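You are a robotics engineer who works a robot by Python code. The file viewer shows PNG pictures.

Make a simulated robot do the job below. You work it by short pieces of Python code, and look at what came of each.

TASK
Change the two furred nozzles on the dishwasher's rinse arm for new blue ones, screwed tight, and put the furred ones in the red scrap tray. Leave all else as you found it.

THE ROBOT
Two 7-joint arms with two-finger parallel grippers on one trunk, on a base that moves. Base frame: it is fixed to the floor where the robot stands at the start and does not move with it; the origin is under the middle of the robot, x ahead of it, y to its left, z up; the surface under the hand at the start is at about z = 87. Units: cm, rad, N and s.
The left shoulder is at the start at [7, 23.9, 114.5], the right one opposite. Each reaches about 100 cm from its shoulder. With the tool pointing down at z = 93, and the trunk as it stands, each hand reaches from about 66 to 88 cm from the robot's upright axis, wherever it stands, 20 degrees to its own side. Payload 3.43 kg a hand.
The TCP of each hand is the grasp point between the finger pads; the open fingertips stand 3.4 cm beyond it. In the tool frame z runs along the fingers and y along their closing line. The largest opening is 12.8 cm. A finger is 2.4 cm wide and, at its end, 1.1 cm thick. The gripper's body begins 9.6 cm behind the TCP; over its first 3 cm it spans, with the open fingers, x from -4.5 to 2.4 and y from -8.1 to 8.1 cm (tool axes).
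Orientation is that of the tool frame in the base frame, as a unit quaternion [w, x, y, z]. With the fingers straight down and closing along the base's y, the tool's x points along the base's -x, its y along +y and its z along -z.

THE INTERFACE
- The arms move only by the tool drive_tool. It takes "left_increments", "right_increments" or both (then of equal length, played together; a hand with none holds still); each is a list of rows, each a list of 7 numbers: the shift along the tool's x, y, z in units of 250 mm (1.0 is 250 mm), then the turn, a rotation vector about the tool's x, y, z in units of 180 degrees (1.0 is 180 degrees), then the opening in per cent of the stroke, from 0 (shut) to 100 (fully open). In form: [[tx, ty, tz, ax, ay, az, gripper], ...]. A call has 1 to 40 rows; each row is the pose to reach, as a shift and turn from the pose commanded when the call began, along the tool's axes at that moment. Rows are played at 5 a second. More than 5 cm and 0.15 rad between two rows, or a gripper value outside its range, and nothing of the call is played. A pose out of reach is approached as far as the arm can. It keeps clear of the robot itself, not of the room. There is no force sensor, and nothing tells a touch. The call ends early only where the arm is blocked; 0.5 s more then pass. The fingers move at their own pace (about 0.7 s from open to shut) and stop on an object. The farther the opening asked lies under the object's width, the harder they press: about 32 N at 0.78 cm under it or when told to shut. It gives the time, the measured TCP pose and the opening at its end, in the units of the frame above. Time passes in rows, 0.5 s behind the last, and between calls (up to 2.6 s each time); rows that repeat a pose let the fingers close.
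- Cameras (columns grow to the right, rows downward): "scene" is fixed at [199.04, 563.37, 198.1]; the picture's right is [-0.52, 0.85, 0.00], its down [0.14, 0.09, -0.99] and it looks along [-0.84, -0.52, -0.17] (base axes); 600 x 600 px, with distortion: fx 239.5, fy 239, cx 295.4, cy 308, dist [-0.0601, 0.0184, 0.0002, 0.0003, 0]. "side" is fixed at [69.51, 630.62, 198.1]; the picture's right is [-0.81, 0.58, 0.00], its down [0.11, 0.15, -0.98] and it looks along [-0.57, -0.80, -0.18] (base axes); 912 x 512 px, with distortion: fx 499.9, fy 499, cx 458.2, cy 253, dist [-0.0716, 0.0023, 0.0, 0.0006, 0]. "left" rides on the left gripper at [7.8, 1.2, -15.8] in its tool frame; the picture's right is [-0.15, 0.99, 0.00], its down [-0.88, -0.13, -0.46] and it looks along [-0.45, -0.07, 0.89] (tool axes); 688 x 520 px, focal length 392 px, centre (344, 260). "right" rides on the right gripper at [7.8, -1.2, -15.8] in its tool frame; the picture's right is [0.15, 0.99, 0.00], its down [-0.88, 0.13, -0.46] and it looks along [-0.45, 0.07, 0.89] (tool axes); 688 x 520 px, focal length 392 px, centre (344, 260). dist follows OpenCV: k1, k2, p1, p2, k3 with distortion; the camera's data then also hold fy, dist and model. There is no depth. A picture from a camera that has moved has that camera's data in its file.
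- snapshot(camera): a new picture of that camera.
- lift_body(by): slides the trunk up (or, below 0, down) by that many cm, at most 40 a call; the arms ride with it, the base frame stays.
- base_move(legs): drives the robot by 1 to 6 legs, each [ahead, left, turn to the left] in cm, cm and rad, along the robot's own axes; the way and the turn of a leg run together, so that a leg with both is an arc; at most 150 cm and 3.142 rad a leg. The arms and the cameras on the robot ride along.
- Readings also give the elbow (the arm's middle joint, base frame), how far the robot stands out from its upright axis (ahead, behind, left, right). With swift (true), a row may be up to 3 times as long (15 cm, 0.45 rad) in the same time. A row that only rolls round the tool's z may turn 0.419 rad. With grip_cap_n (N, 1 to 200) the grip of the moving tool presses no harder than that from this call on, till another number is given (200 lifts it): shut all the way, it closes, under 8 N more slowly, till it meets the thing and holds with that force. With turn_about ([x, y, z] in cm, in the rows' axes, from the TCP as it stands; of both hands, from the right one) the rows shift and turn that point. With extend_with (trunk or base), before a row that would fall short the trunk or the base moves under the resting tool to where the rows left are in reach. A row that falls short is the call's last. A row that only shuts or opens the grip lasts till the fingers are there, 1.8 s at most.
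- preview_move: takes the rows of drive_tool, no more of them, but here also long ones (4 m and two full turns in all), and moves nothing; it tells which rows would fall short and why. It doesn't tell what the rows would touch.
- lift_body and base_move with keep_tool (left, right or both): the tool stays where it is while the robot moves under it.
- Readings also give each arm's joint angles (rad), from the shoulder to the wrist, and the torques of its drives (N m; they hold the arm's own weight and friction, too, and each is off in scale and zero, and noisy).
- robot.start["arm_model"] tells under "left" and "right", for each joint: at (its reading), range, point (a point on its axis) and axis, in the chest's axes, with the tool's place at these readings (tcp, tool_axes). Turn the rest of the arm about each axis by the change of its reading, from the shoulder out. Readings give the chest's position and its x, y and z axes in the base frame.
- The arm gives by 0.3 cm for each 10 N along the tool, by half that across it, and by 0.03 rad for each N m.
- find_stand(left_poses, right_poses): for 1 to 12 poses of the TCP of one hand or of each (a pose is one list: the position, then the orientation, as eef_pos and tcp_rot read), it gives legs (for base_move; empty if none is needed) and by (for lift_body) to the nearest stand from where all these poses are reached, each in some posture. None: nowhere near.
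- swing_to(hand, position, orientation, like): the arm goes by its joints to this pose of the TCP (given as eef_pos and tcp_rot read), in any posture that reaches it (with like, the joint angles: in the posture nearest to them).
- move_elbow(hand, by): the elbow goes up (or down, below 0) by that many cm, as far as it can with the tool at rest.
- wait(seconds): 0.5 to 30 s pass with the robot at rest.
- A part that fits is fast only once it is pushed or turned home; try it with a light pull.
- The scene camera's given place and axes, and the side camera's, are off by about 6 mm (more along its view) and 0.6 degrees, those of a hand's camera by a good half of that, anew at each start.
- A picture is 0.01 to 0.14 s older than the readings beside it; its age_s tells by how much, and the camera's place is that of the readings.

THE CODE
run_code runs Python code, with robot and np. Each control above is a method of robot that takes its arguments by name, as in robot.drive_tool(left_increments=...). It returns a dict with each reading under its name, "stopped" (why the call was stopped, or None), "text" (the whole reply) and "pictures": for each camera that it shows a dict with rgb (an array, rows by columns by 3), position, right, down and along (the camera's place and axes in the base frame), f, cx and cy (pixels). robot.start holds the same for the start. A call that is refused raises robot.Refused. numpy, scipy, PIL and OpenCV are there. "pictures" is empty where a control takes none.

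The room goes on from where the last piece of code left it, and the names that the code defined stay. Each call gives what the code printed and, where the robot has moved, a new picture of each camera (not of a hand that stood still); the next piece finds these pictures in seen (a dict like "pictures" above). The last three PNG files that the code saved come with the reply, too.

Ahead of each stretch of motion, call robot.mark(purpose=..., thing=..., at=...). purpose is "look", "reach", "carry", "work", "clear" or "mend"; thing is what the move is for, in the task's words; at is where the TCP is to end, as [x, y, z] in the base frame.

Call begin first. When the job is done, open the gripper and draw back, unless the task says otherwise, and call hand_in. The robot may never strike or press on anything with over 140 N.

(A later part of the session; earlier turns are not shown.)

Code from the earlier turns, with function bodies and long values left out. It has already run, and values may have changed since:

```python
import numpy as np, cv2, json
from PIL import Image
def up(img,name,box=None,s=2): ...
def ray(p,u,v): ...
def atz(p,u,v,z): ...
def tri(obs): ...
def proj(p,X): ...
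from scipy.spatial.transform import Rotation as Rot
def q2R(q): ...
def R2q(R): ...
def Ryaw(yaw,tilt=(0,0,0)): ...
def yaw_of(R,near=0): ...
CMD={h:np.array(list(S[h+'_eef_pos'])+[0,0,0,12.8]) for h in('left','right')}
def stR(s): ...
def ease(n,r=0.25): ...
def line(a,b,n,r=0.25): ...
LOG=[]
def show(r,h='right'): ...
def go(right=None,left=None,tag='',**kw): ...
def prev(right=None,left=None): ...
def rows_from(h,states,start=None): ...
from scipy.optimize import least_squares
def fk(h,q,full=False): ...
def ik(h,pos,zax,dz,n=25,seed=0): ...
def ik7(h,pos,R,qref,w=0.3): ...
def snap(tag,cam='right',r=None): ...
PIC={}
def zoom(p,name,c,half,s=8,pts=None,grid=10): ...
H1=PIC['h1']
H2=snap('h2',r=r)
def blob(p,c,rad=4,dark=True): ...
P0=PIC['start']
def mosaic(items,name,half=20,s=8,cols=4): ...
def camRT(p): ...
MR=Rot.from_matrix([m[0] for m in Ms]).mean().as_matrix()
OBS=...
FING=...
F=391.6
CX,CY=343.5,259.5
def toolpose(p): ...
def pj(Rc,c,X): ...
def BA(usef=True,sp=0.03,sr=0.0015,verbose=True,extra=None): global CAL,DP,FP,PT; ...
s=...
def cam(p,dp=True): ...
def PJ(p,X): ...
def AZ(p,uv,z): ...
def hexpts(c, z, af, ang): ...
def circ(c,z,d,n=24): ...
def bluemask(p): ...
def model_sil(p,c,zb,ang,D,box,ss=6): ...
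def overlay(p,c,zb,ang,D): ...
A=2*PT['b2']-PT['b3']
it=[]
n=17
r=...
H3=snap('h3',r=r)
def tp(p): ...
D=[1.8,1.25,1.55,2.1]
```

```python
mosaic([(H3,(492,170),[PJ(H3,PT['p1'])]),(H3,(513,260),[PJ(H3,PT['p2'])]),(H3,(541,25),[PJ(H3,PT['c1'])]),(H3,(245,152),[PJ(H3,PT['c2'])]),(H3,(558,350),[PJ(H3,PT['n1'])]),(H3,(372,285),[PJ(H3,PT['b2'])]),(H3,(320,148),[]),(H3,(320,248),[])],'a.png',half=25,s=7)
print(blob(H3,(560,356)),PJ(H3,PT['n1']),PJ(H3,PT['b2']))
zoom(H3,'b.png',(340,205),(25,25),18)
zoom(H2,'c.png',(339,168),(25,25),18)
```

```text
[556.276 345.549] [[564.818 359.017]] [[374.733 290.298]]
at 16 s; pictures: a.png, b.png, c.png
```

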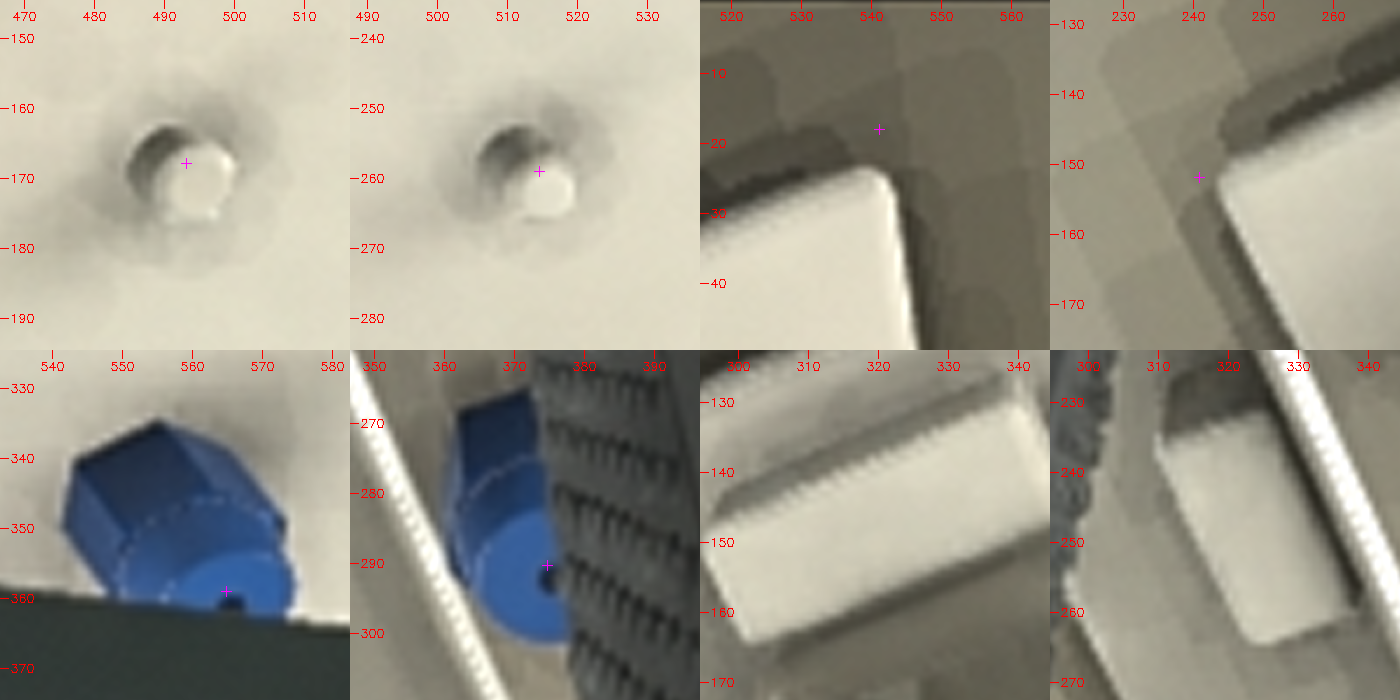

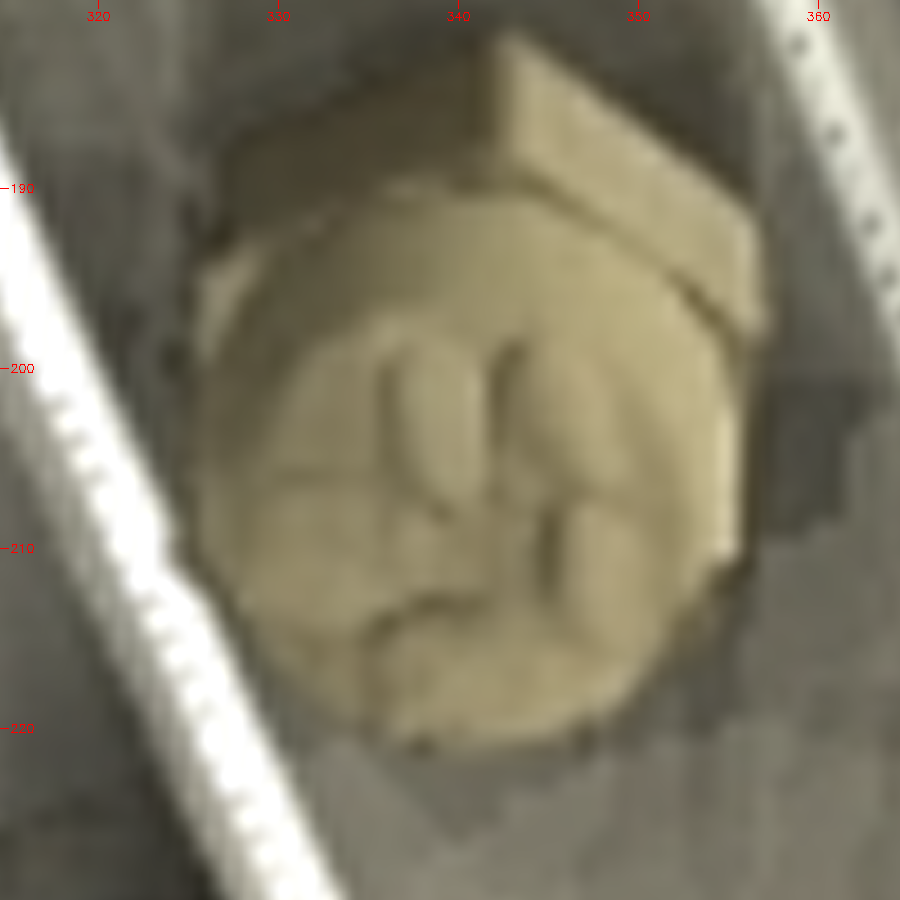

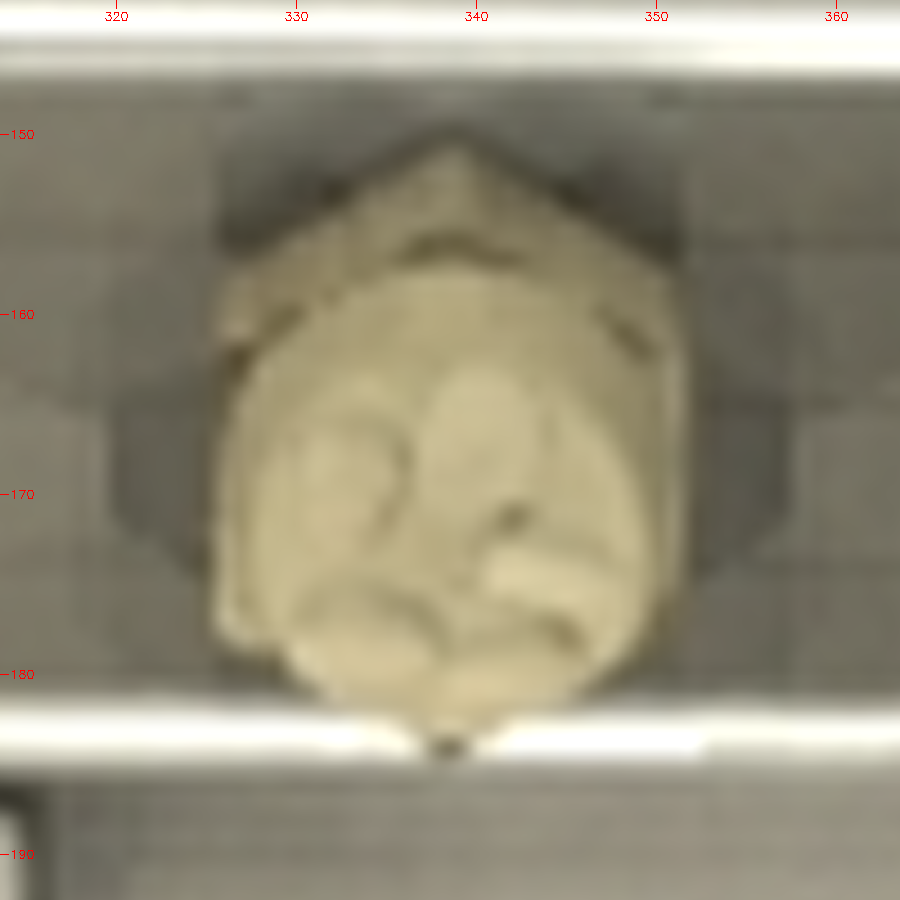

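```python
OBS=[o for o in OBS if o[1] not in('c2',)]
OBS+=[('h3','p1',(494.3,170.8),.5),('h3','p2',(515,262),.5),('h3','b2',(375.6,292.3),.6),('h3','n1',(565.6,361.3),.7),
('h3','e_fo',(294,148),1.2),('h3','e_no',(339,129.5),1),('h3','e_ni',(346.5,145.5),1),('h3','e_fi',(301.3,165),.8),
('h2','e_fi',(375,143),.8),('h2','e_fo',(389.5,143.5),.8),('h2','e_no',(387.5,183.5),.8),('h2','e_ni',(373.5,183.5),.8),
('h1','e_ni',(343,189.5),.8),('h1','e_fi',(373.5,196.5),.8),('h1','e_fo',(371.5,205.5),.8),('h1','e_no',(340.5,199),.8),
('h3','s1',(309.6,236),.8),('h2','s1',(313.3,120.3),.8),('h1','s1',(404.3,153.2),.8)]
FING+=[((1,-1,3.62),(306.3,190.7)),((1,1,3.62),(377,200.7))]
BA(True,sp=0.07,sr=0.0015)
def fithex(obs,c0,zb,ang,af=1.8,hh=1.25,free=(0,1,3)):
    x0=np.array([c0[0],c0[1],zb,ang,af,hh]);free=list(free)
    def pts(x): return np.vstack([hexpts(x[:2],x[2],x[4],x[3]),hexpts(x[:2],x[2]+x[5],x[4],x[3])])
    idx=[]
    for p,top,uv in obs:
        q=PJ(p,pts(x0))[6*top:6*top+6];idx.append(6*top+np.argmin(np.linalg.norm(q-uv,axis=1)))
    def f(y):
        x=x0.copy();x[free]=y
        return np.concatenate([PJ(p,pts(x)[i])[0]-uv for (p,top,uv),i in zip(obs,idx)])
    s=least_squares(f,x0[free]);x=x0.copy();x[free]=s.x;print('hex',x,'res',np.round(s.fun,1));return x
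oA3=[(H3,0,(342.6,181)),(H3,0,(356.6,191.5)),(H3,1,(357.3,198)),(H3,1,(325.8,194.5)),(H3,1,(355.4,213))]
oA2=[(H2,0,(338.8,150.3)),(H2,1,(338.4,184.8)),(H2,1,(325.6,177.6)),(H2,0,(326.2,157.5)),(H2,0,(351.4,157.7))]
xA=fithex(oA3+oA2,A,90.3,-0.23,free=range(6))
fithex(oA3,A,xA[2],-0.23,xA[4],xA[5]);fithex(oA2,A,xA[2],-0.23,xA[4],xA[5])
R,T=toolpose(H3);print('tool at h3',T+DP['h3'][:3],(Rot.from_rotvec(DP['h3'][3:]).as_matrix()@R)[:,2])
```

```text
cost 14.060761468968485 mount [-0.22   0.388 -0.463 -0.005 -0.004  0.006] sd [0.085 0.045 0.126 0.003 0.002 0.002] fing [ 0.051 -0.036  0.056]
  b2 [ 60.165 -48.392  92.564] [0.046 0.049 0.156]
  b3 [ 61.525 -42.561  92.607] [0.052 0.067 0.164]
  c1 [ 44.144 -55.454  88.112] [0.081 0.065 0.221]
  e_fi [ 59.655 -57.112  89.979] [0.057 0.055 0.211]
  e_fo [ 59.424 -58.114  89.874] [0.06  0.06  0.229]
  e_ni [ 56.759 -56.476  89.976] [0.056 0.055 0.22 ]
  e_no [ 56.559 -57.468  89.982] [0.056 0.056 0.222]
  n1 [ 52.185 -33.351  90.338] [0.062 0.091 0.183]
  n2 [ 55.722 -30.329  90.316] [0.068 0.106 0.186]
  p1 [ 50.092 -49.648  88.989] [0.05  0.049 0.18 ]
  p2 [ 51.685 -42.849  89.077] [0.054 0.068 0.183]
  s1 [ 62.139 -53.108  89.921] [0.061 0.056 0.208]
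  h1 [ 0.032  0.028 -0.042  0.    -0.    -0.   ]
  h2 [-0.027  0.057  0.042  0.001  0.    -0.   ]
  h3 [-0.012 -0.076 -0.011 -0.    -0.     0.001]
  start [ 0.007 -0.008  0.011 -0.    -0.    -0.   ]
[-0.1 -0.1  0.   0.  -0.   0.   0.1 -0.   0.  -0.1  0.1  0.   0.  -0.
 -0.1  0.  -0.1 -0.3  0.2  0.5  0.6  0.1  0.4 -0.1 -0.4  0.5 -0.3 -0.1
  0.1 -0.  -0.2  0.  -0.1 -0.2  0.3 -0.5  0.2  0.1 -0.  -0.1 -0.1  0.5
  0.5 -0.2 -0.   0.2 -0.3  0.1  0.4  0.4  0.1 -0.5 -0.1 -0.1  0.6  0.2
  0.2 -0.5  0.2 -0.7 -1.   0.2  0.5  0.3 -1.  -0.1 -0.9  0.  -1.3  0.1
 -0.   0.2 -0.2 -1.4 -0.1  0.2  0.5  0.6  1.1  0.3 -0.6  1.1 -0.4 -0.1
 -0.3  0.3  0.3 -0.1  0.3 -0.6]
hex [ 58.788 -54.211  90.439  -0.211   1.82    1.259] res [-0.  -0.3 -0.3 -0.6 -0.3 -0.5  0.1 -0.7 -0.8  1.3 -0.5  0.4  0.  -0.1
 -0.2 -0.1 -0.5  0.7 -0.3  0.3]
hex [ 58.78  -54.18   90.439  -0.185   1.82    1.259] res [-0.  -0.  -0.  -0.7 -0.1 -0.6  0.3  0.  -0.1  1.3]
hex [ 58.798 -54.234  90.439  -0.221   1.82    1.259] res [-0.1  0.2  0.2 -0.3 -0.  -0.5 -0.1  0.4  0.   0.2]
tool at h3 [ 58.789 -54.335  97.324] [-0.002  0.003 -1.   ]
at 16 s; pictures: none, as the robot has not moved
```

```python
t=CMD['right'].copy();t[:4]=[58.85,-54.08,94.1,-5.455];t[6]=3.0
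r=go(right=line(CMD['right'],t,6,0.3),tag='g1')
G1=snap('g1',r=r);tp(G1)
D=[1.8,1.26,1.55,2.1]
zoom(G1,'a.png',(340,215),(50,45),11,pts=overlay(G1,xA,xA[2],xA[3],D))
zoom(G1,'b.png',(340,215),(50,45),11)
```

```text
t 18.0 stopped None right pos [ 58.9  -54.11  94.15] err [ 0.05 -0.03  0.05] yaw -5.458 (cmd -5.455) zaxis [-0.005  0.002 -1.   ] open 3.0
   q [ 1.852  1.176 -1.876  1.534 -1.461  1.531  2.653] tau [12.61 -5.9  10.29  1.62 -0.34 -0.41 -0.16] elbow [ 25.98 -62.43 118.78]
g1 tool from cam [ 58.954 -54.187  94.233] cmd [ 58.85  -54.08   94.1    -5.455] yaw -5.4575 [-0.005  0.004 -1.   ]
at 18 s; pictures: scene, right, side, a.png, b.png
```

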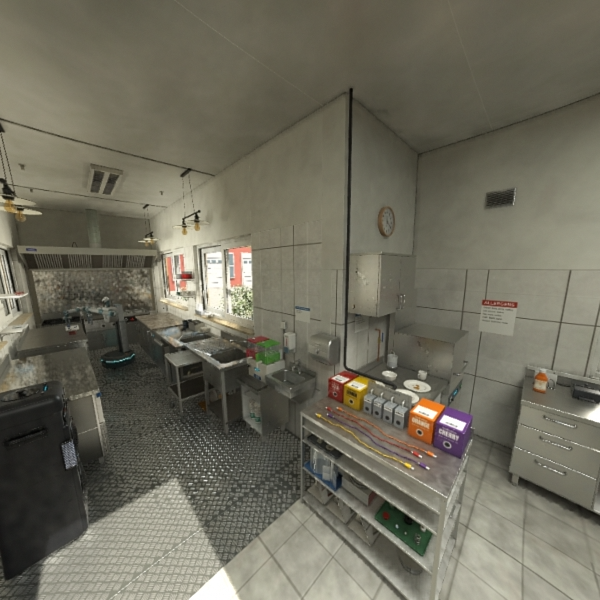

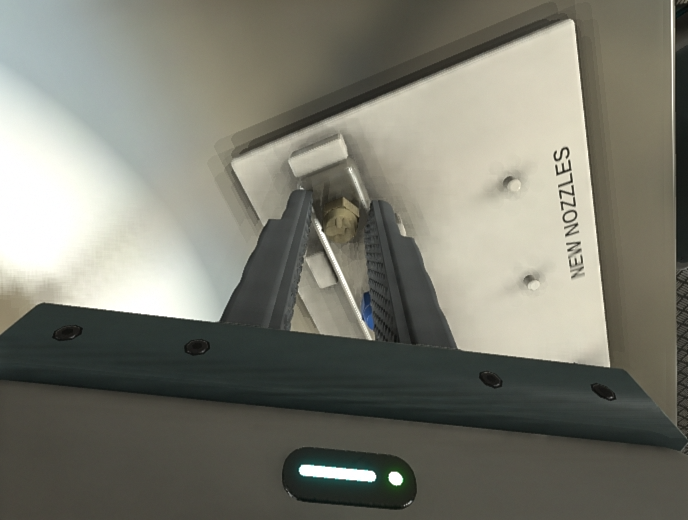

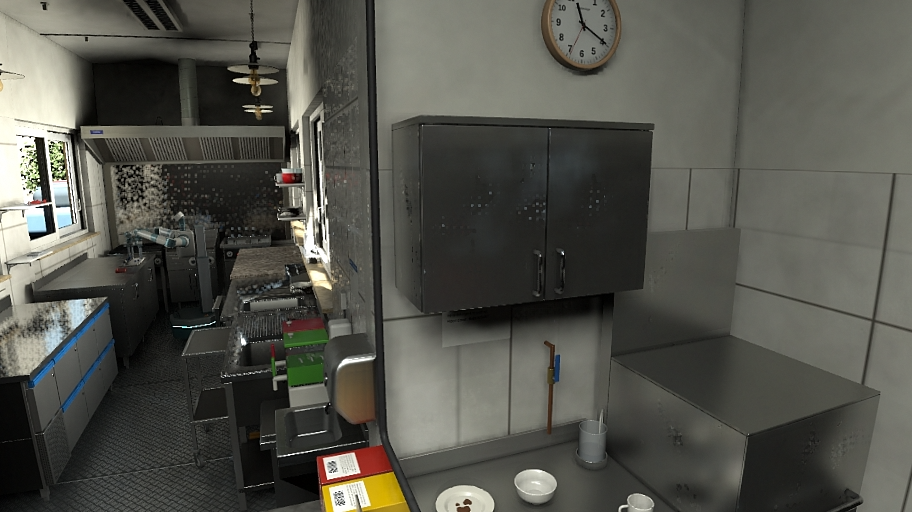

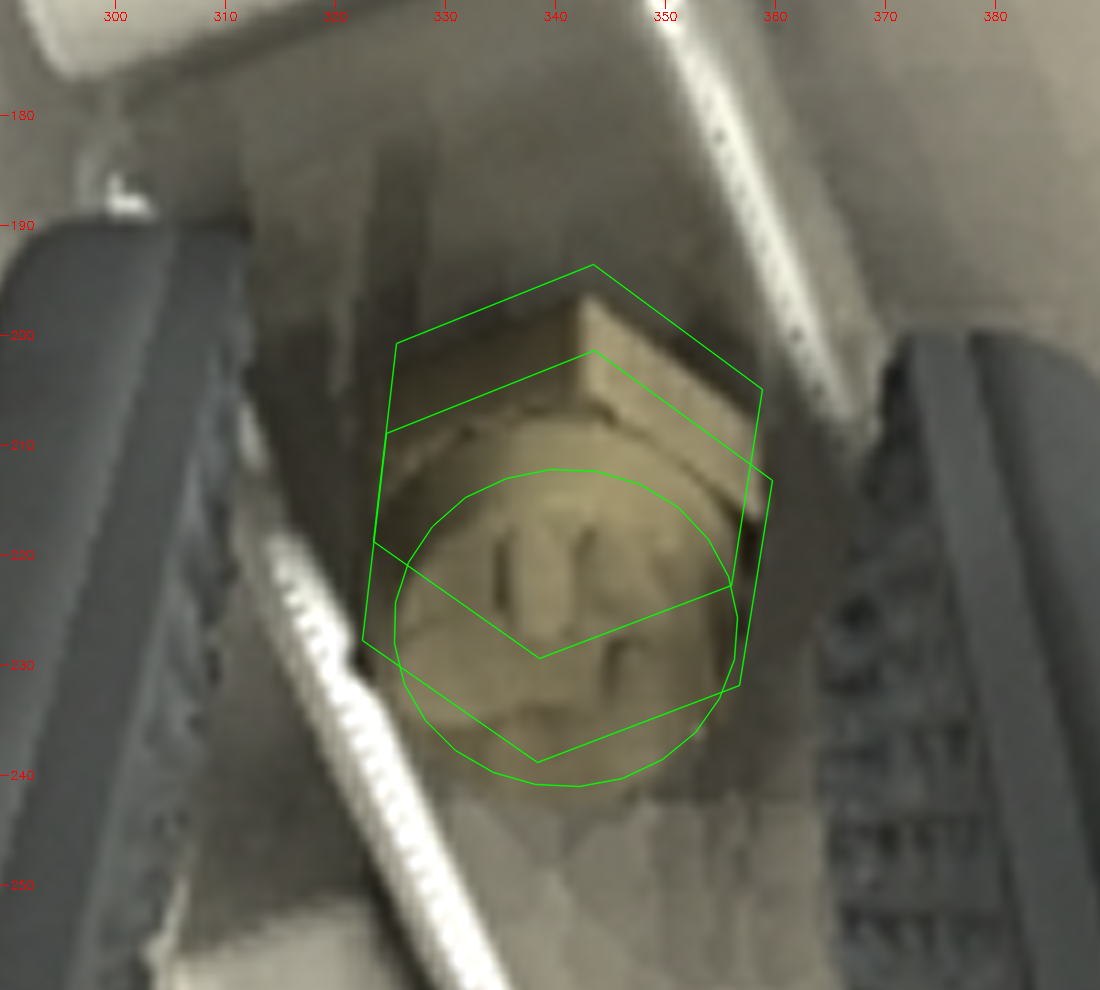

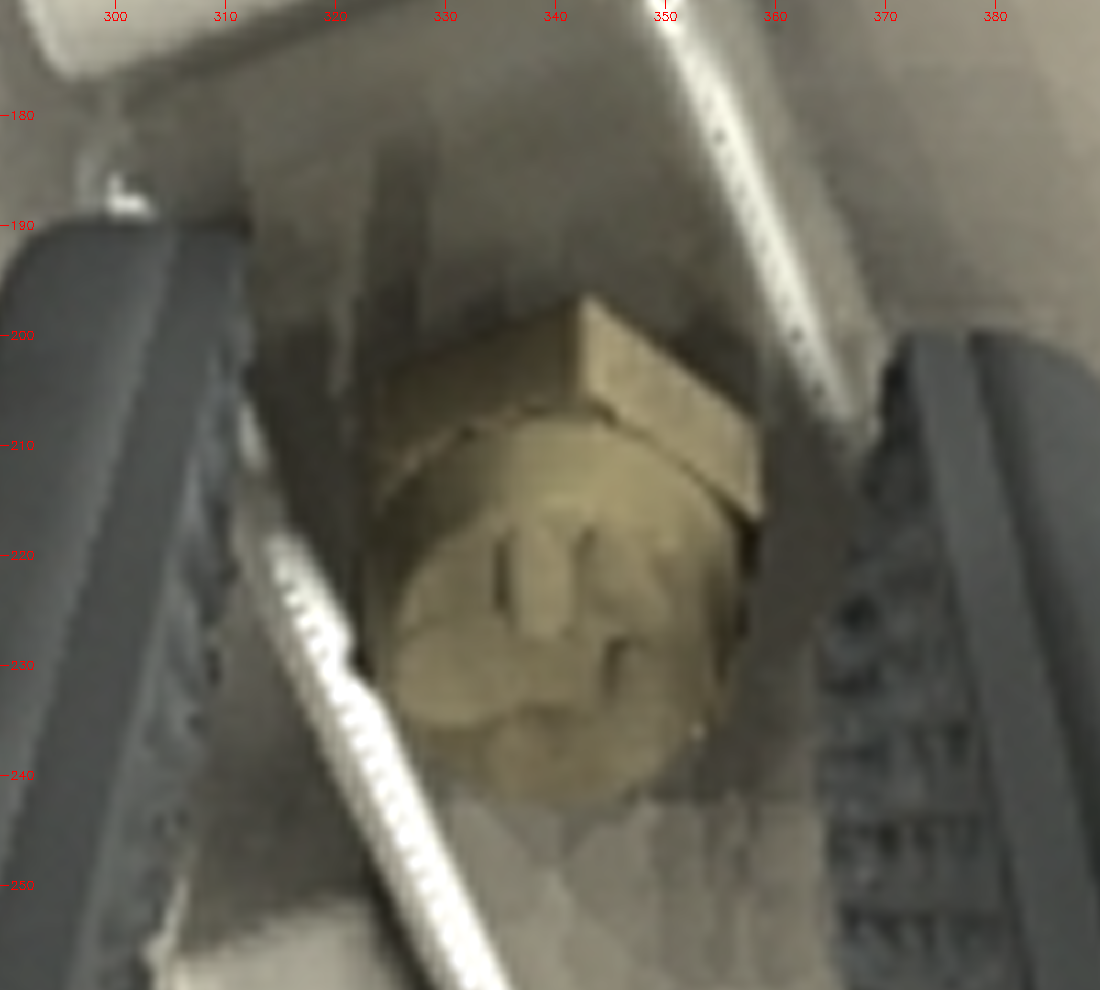

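```python
t=CMD['right'].copy();t[2]=94.35;t[0]=58.83;t[1]=-54.10
a=t.copy();a[6]=2.4
b=t.copy();b[6]=0
r=go(right=[a,b,b,b],tag='closeA')
C1=snap('c1',r=r);tp(C1)
zoom(C1,'a.png',(340,215),(50,45),11)
```

```text
t 19.7 stopped None right pos [ 58.9  -54.15  94.4 ] err [ 0.07 -0.05  0.05] yaw -5.458 (cmd -5.455) zaxis [-0.003  0.001 -1.   ] open 2.0
   q [ 1.855  1.178 -1.874  1.538 -1.461  1.534  2.656] tau [14.64 -5.65 12.19  2.08 -0.23 -0.08 -0.06] elbow [ 25.93 -62.25 119.32]
c1 tool from cam [ 58.661 -54.147  94.259] cmd [ 58.83  -54.1    94.35   -5.455] yaw -5.4574 [-0.005  0.    -1.   ]
at 20 s; pictures: scene, right, side, a.png
```

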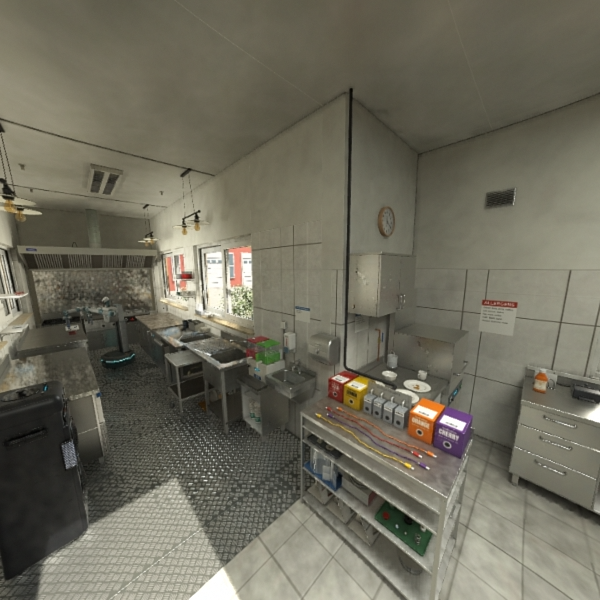

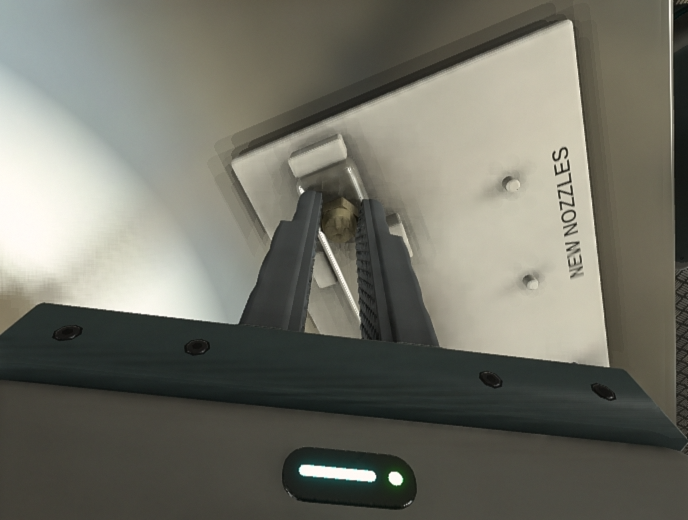

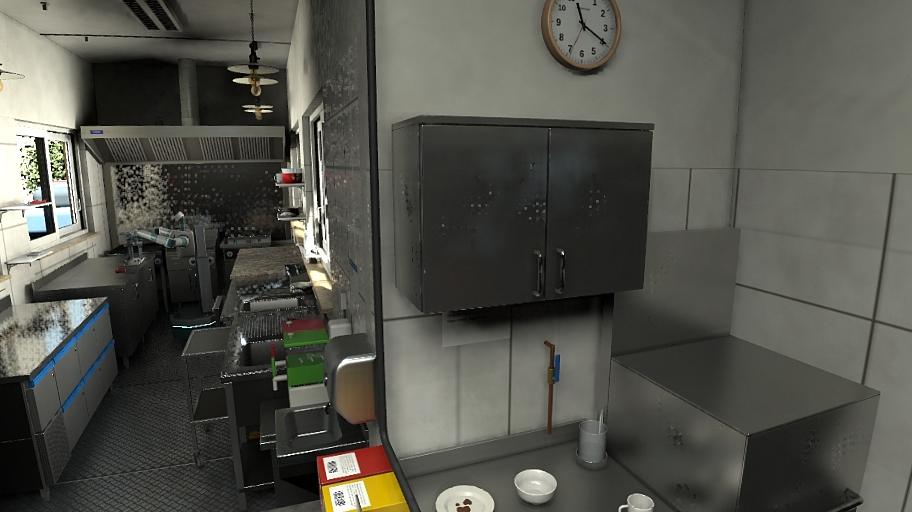

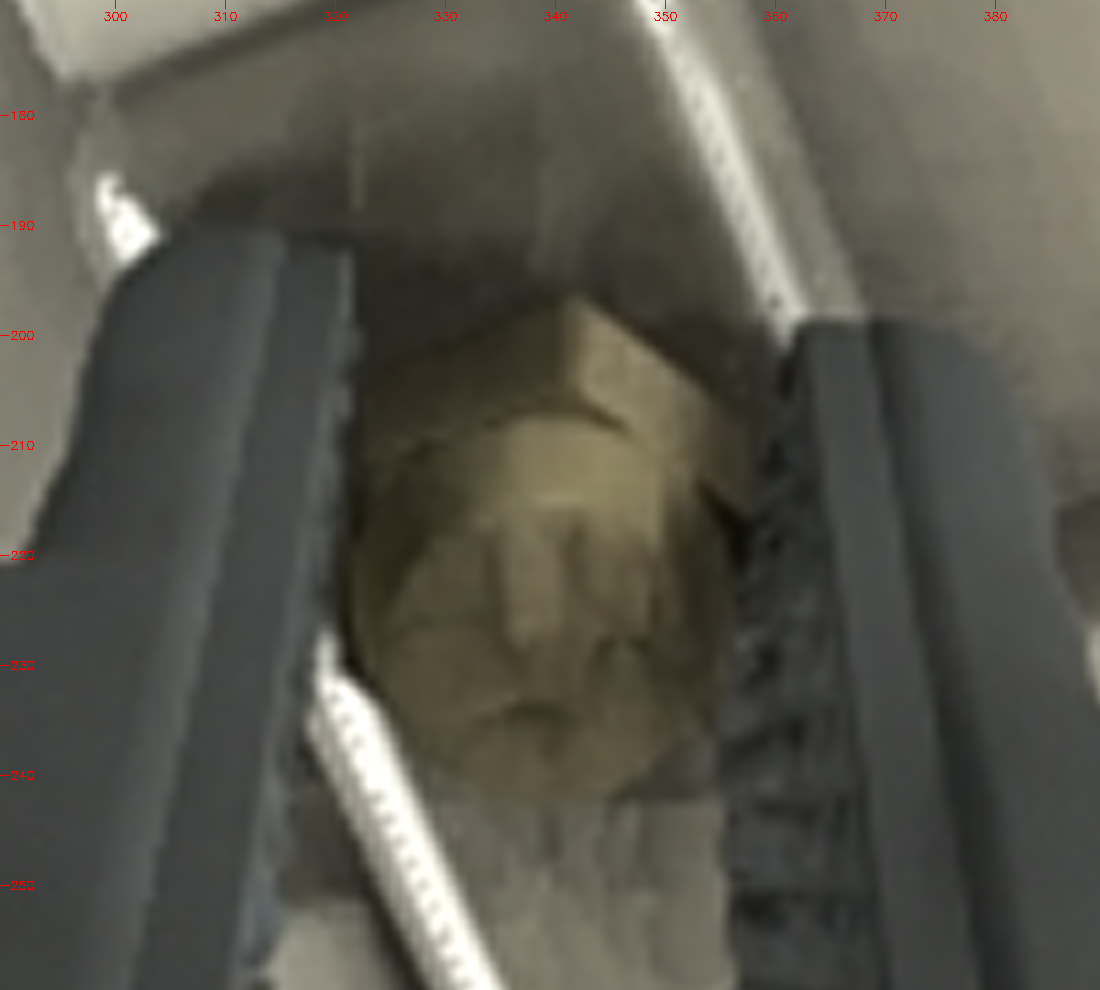

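```python
robot.mark(purpose='work',thing='outer furred nozzle: unscrew',at=[58.83,-54.1,94.5])
t=CMD['right'].copy();t[3]+=1.047;t[2]+=0.08
r=go(right=line(CMD['right'],t,10,0.25),tag='u1')
U1=snap('u1',r=r);tp(U1)
Image.fromarray(np.hstack([zoom(p,None,(340,215),(35,40),9) for p in(C1,U1)])).save('a.png')
```

```text
t 22.0 stopped None right pos [ 58.94 -54.18  94.45] err [ 0.11 -0.08  0.02] yaw -4.411 (cmd -4.408) zaxis [-0.007 -0.002 -1.   ] open 2.0
   q [ 1.857  1.176 -1.876  1.538 -1.463  1.538  1.611] tau [14.72 -5.05 12.32  1.13 -0.67 -0.3  -0.18] elbow [ 25.93 -62.25 119.32]
u1 tool from cam [ 58.831 -54.231  94.356] cmd [ 58.83  -54.1    94.43   -4.408] yaw -4.4131 [-0.005 -0.003 -1.   ]
at 22 s; pictures: scene, right, side, a.png
```

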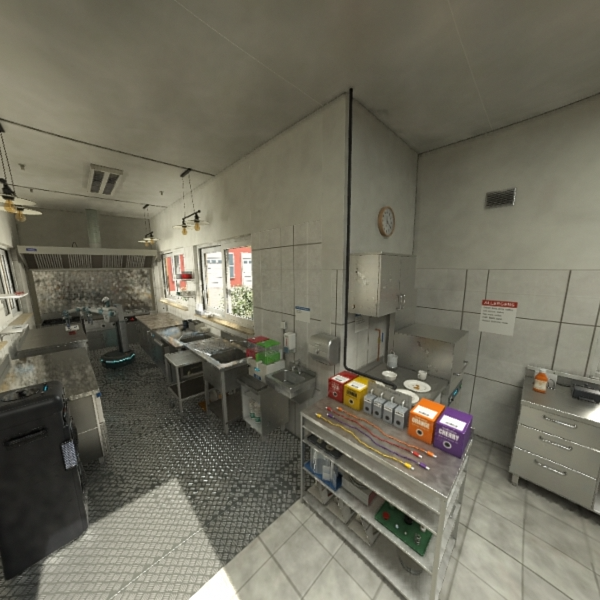

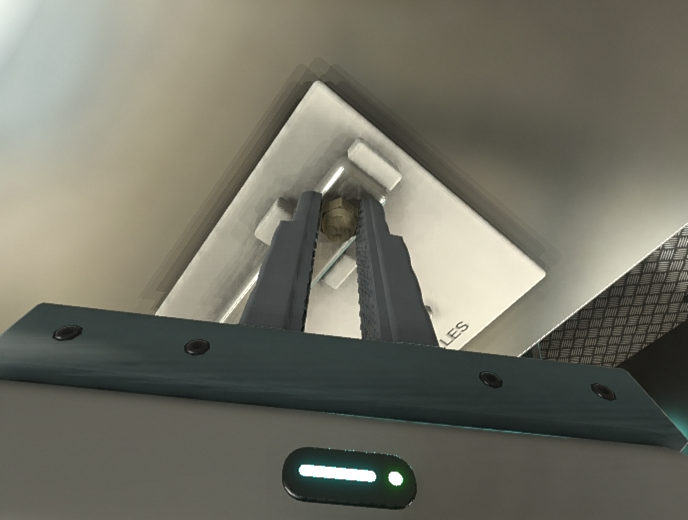

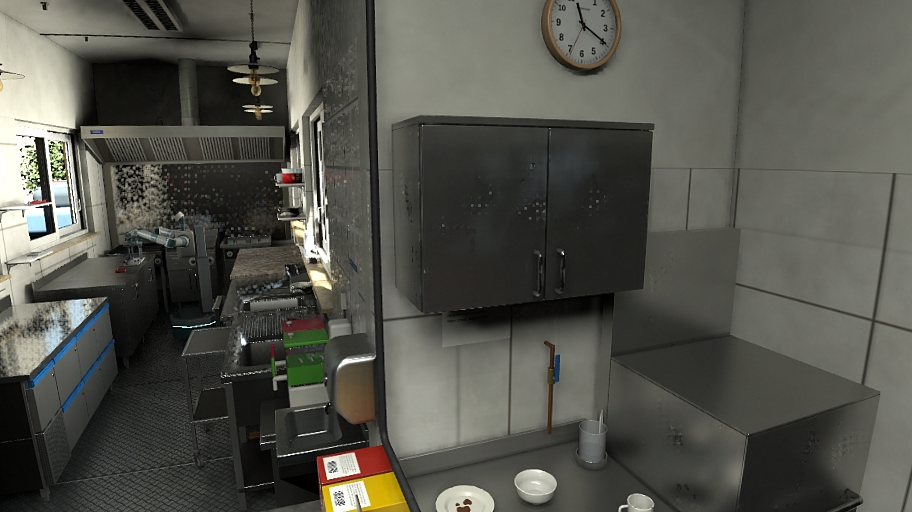

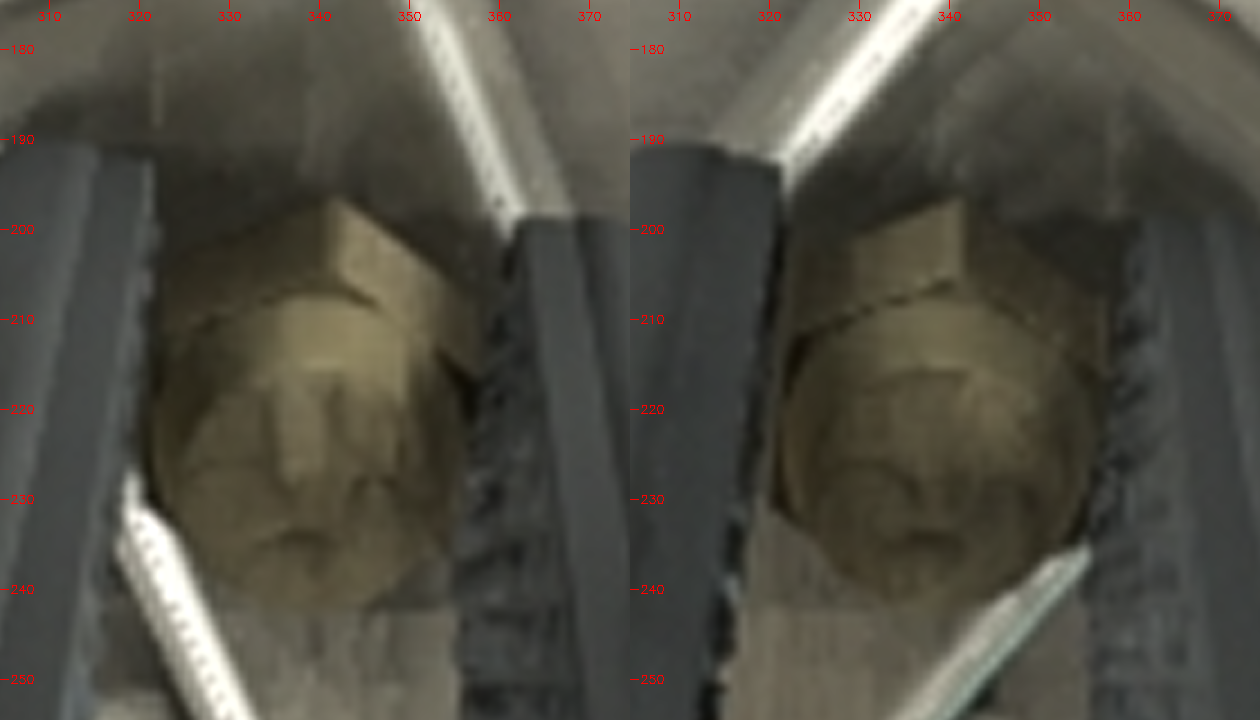

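```python
t=CMD['right'].copy();t[3]=0.05;t[2]+=0.17;t[0]+=0.02
r=go(right=line(CMD['right'],t,34,0.09),tag='u2')
U2=snap('u2',r=r);tp(U2)
Image.fromarray(np.hstack([zoom(p,None,(340,215),(35,40),9) for p in(C1,U2)])).save('a.png')
```

```text
t 29.1 stopped None right pos [ 58.81 -54.08  94.63] err [-0.04  0.02  0.03] yaw 0.050 (cmd 0.050) zaxis [-0.004 -0.006 -1.   ] open 2.0
   q [ 1.792  1.183 -1.777  1.541 -1.492  1.574 -2.841] tau [14.22 -4.58 12.14  2.44 -0.18 -0.01 -0.12] elbow [ 25.56 -62.3  118.21]
u2 tool from cam [ 58.888 -54.112  94.543] cmd [ 58.85 -54.1   94.6    0.05] yaw 0.0472 [-0.004 -0.003 -1.   ]
at 29 s; pictures: scene, right, side, a.png
```

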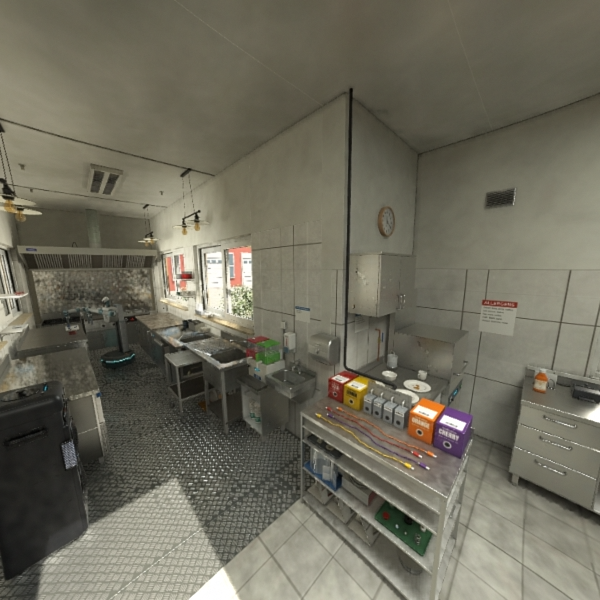

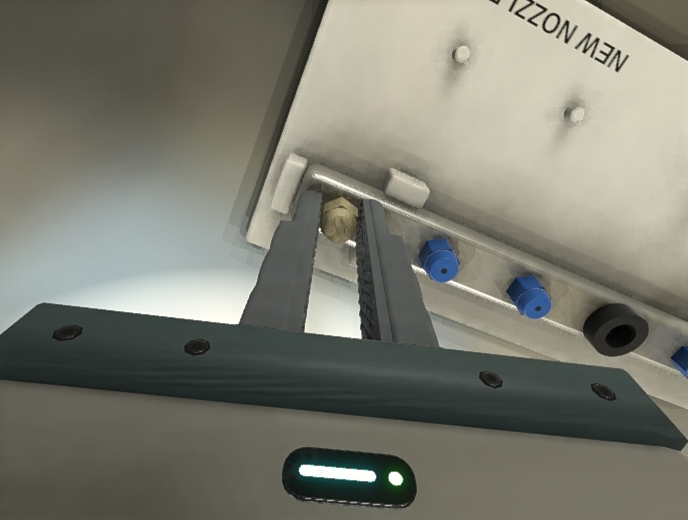

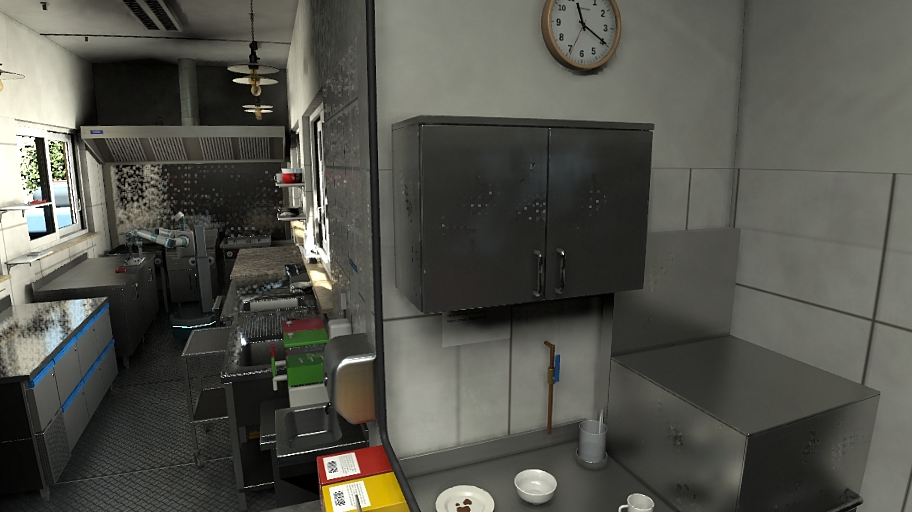

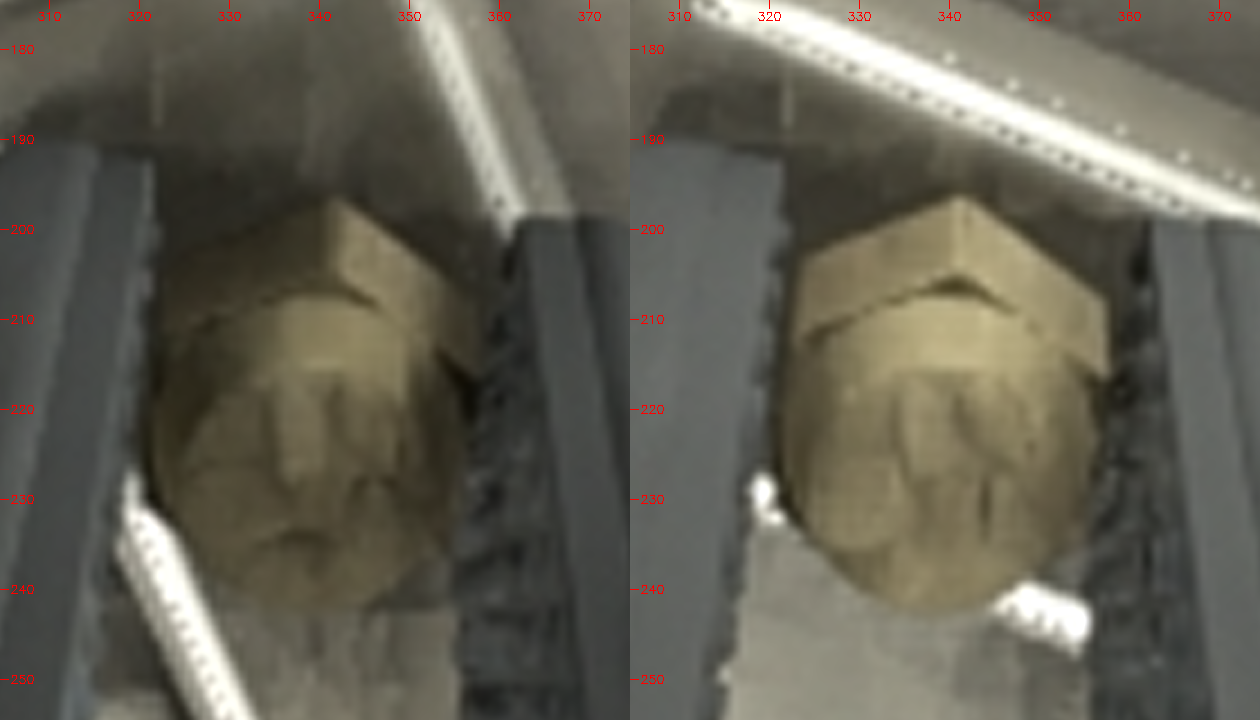

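```python
t=CMD['right'].copy();t[2]+=0.4
r=go(right=line(CMD['right'],t,3,0),tag='pull1')
U3=snap('u3',r=r);tp(U3)
def track(pa,pb,c,half=14):
    a=cv2.cvtColor(np.asarray(pa['rgb']).astype(np.uint8),cv2.COLOR_RGB2GRAY);b=cv2.cvtColor(np.asarray(pb['rgb']).astype(np.uint8),cv2.COLOR_RGB2GRAY)
    q,st,er=cv2.calcOpticalFlowPyrLK(a,b,np.array([[c]],np.float32),None,winSize=(2*half+1,2*half+1),maxLevel=1,criteria=(3,50,0.001))
    return q[0,0]-np.array(c)
for n,c,X in[('pin1',(461,54),PT['p1']),('pin2',(574,114),PT['p2']),('text',(600,50),None),('block',(408,187),AZ(U2,(408,187),90)),('b2',(440,262),PT['b2']),('b3',(532,299),PT['b3']),('hub',(617,330),AZ(U2,(617,330),91.5)),('noz',(340,215),None)]:
    print(n,track(U2,U3,c),'per 1mm hand rise',None if X is None else (PJ(U2,X-[0,0,0.1])-PJ(U2,X))[0])
Image.fromarray(np.vstack([zoom(p,None,(380,225),(110,60),5) for p in(U2,U3)])).save('a.png')
```

```text
t 29.9 stopped None right pos [ 58.9  -54.1   94.94] err [ 0.05  0.   -0.06] yaw 0.046 (cmd 0.050) zaxis [-0.004 -0.008 -1.   ] open 2.0
   q [ 1.798  1.183 -1.775  1.545 -1.494  1.583 -2.838] tau [15.45 -4.26 12.54  2.66  0.01 -0.11 -0.05] elbow [ 26.12 -62.28 118.32]
u3 tool from cam [ 58.699 -54.118  95.036] cmd [ 58.85 -54.1   95.     0.05] yaw 0.0469 [-0.004 -0.008 -1.   ]
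pin1 [-0.829  1.821] per 1mm hand rise [-0.534  0.027]
pin2 [-2.532  1.271] per 1mm hand rise [-0.999 -0.239]
text [-2.839  2.282] per 1mm hand rise None
block [ 0.627 -0.414] per 1mm hand rise [-0.261 -0.533]
b2 [-0.213  0.209] per 1mm hand rise [-0.408 -0.894]
b3 [-0.838  0.351] per 1mm hand rise [-0.768 -1.009]
hub [-1.872  0.391] per 1mm hand rise [-1.009 -1.008]
noz [-0.026 -0.015] per 1mm hand rise None
at 30 s; pictures: scene, right, side, a.png
```

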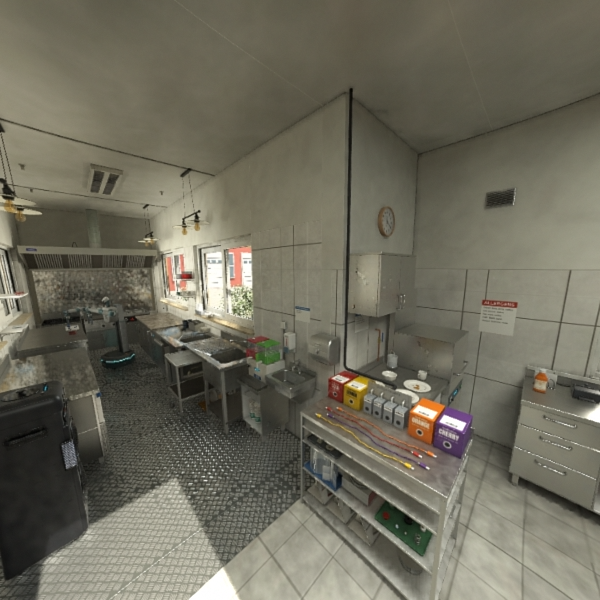

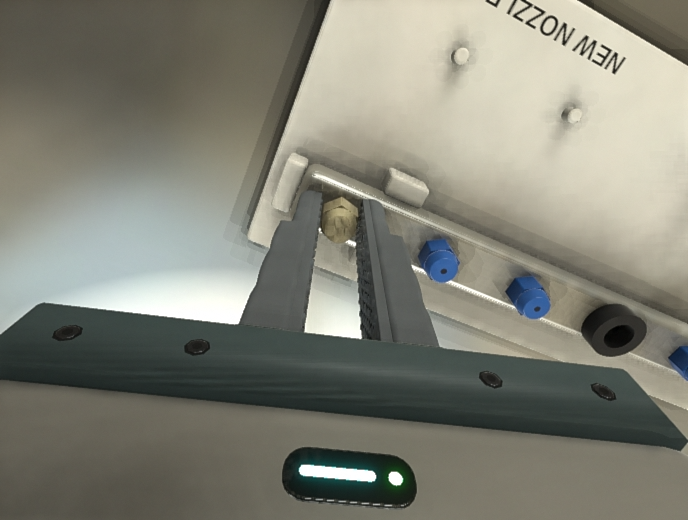

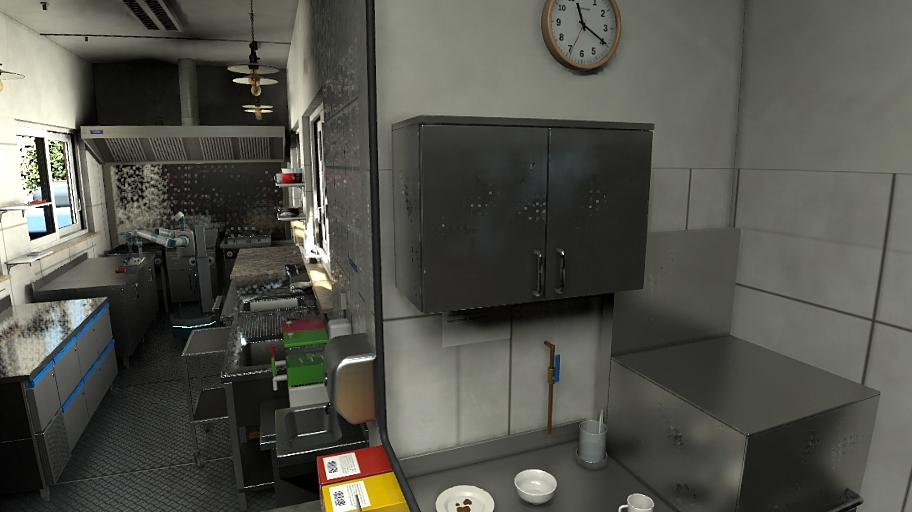

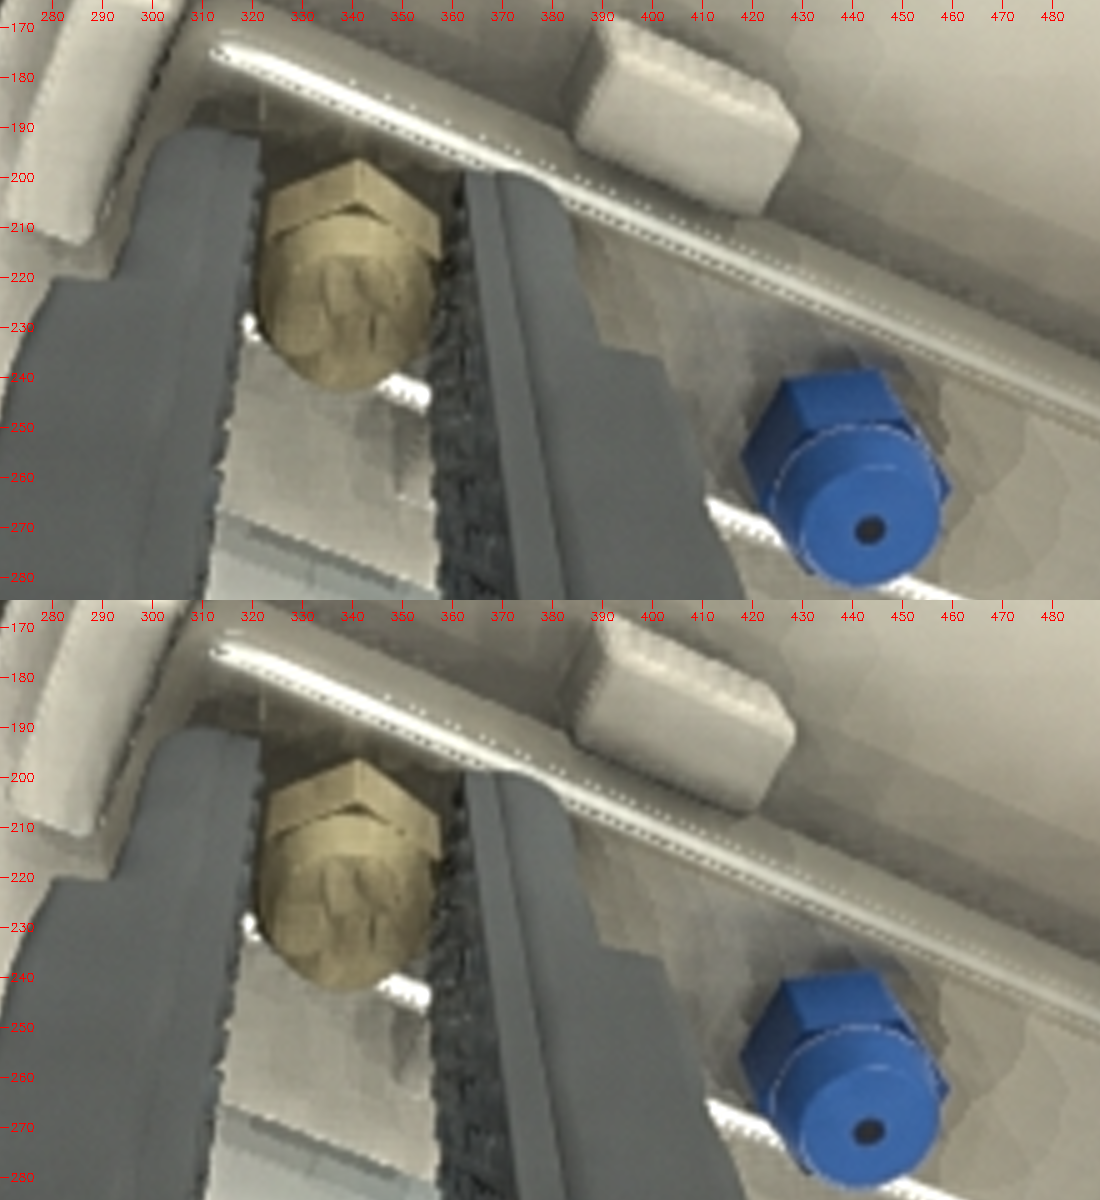

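```python
def W(s,**k):
    s=np.array(s,float).copy()
    for n,v in k.items(): s[dict(x=0,y=1,z=2,yaw=3,tx=4,ty=5,op=6)[n]]=v
    return s
s0=W(CMD['right'],z=94.75);s1=W(s0,z=94.52);s2=W(s1,op=3.3);s3=W(s2,z=94.6);s4=W(s3,yaw=s3[3]-5.236);s5=W(s4,op=0)
rows=[s0,s1,s1,s2,s3]+line(s3,s4,16,0.17)+[s4]
r=go(right=rows,tag='rewind1')
U4=snap('u4',r=r);tp(U4)
Image.fromarray(np.hstack([zoom(p,None,(340,215),(35,40),9) for p in(G1,U4)])).save('a.png')
```

```text
t 35.4 stopped None right pos [ 58.9  -54.01  94.66] err [0.05 0.09 0.06] yaw -5.188 (cmd -5.186) zaxis [-0.002 -0.001 -1.   ] open 3.28
   q [ 1.869  1.178 -1.888  1.543 -1.457  1.532  2.391] tau [13.11 -6.22 11.1   1.85 -0.04 -0.33 -0.14] elbow [ 25.65 -62.24 119.76]
u4 tool from cam [ 58.794 -53.972  94.532] cmd [ 58.85  -54.1    94.6    -5.186] yaw -5.1904 [-0.001 -0.001 -1.   ]
at 35 s; pictures: scene, right, side, a.png
```

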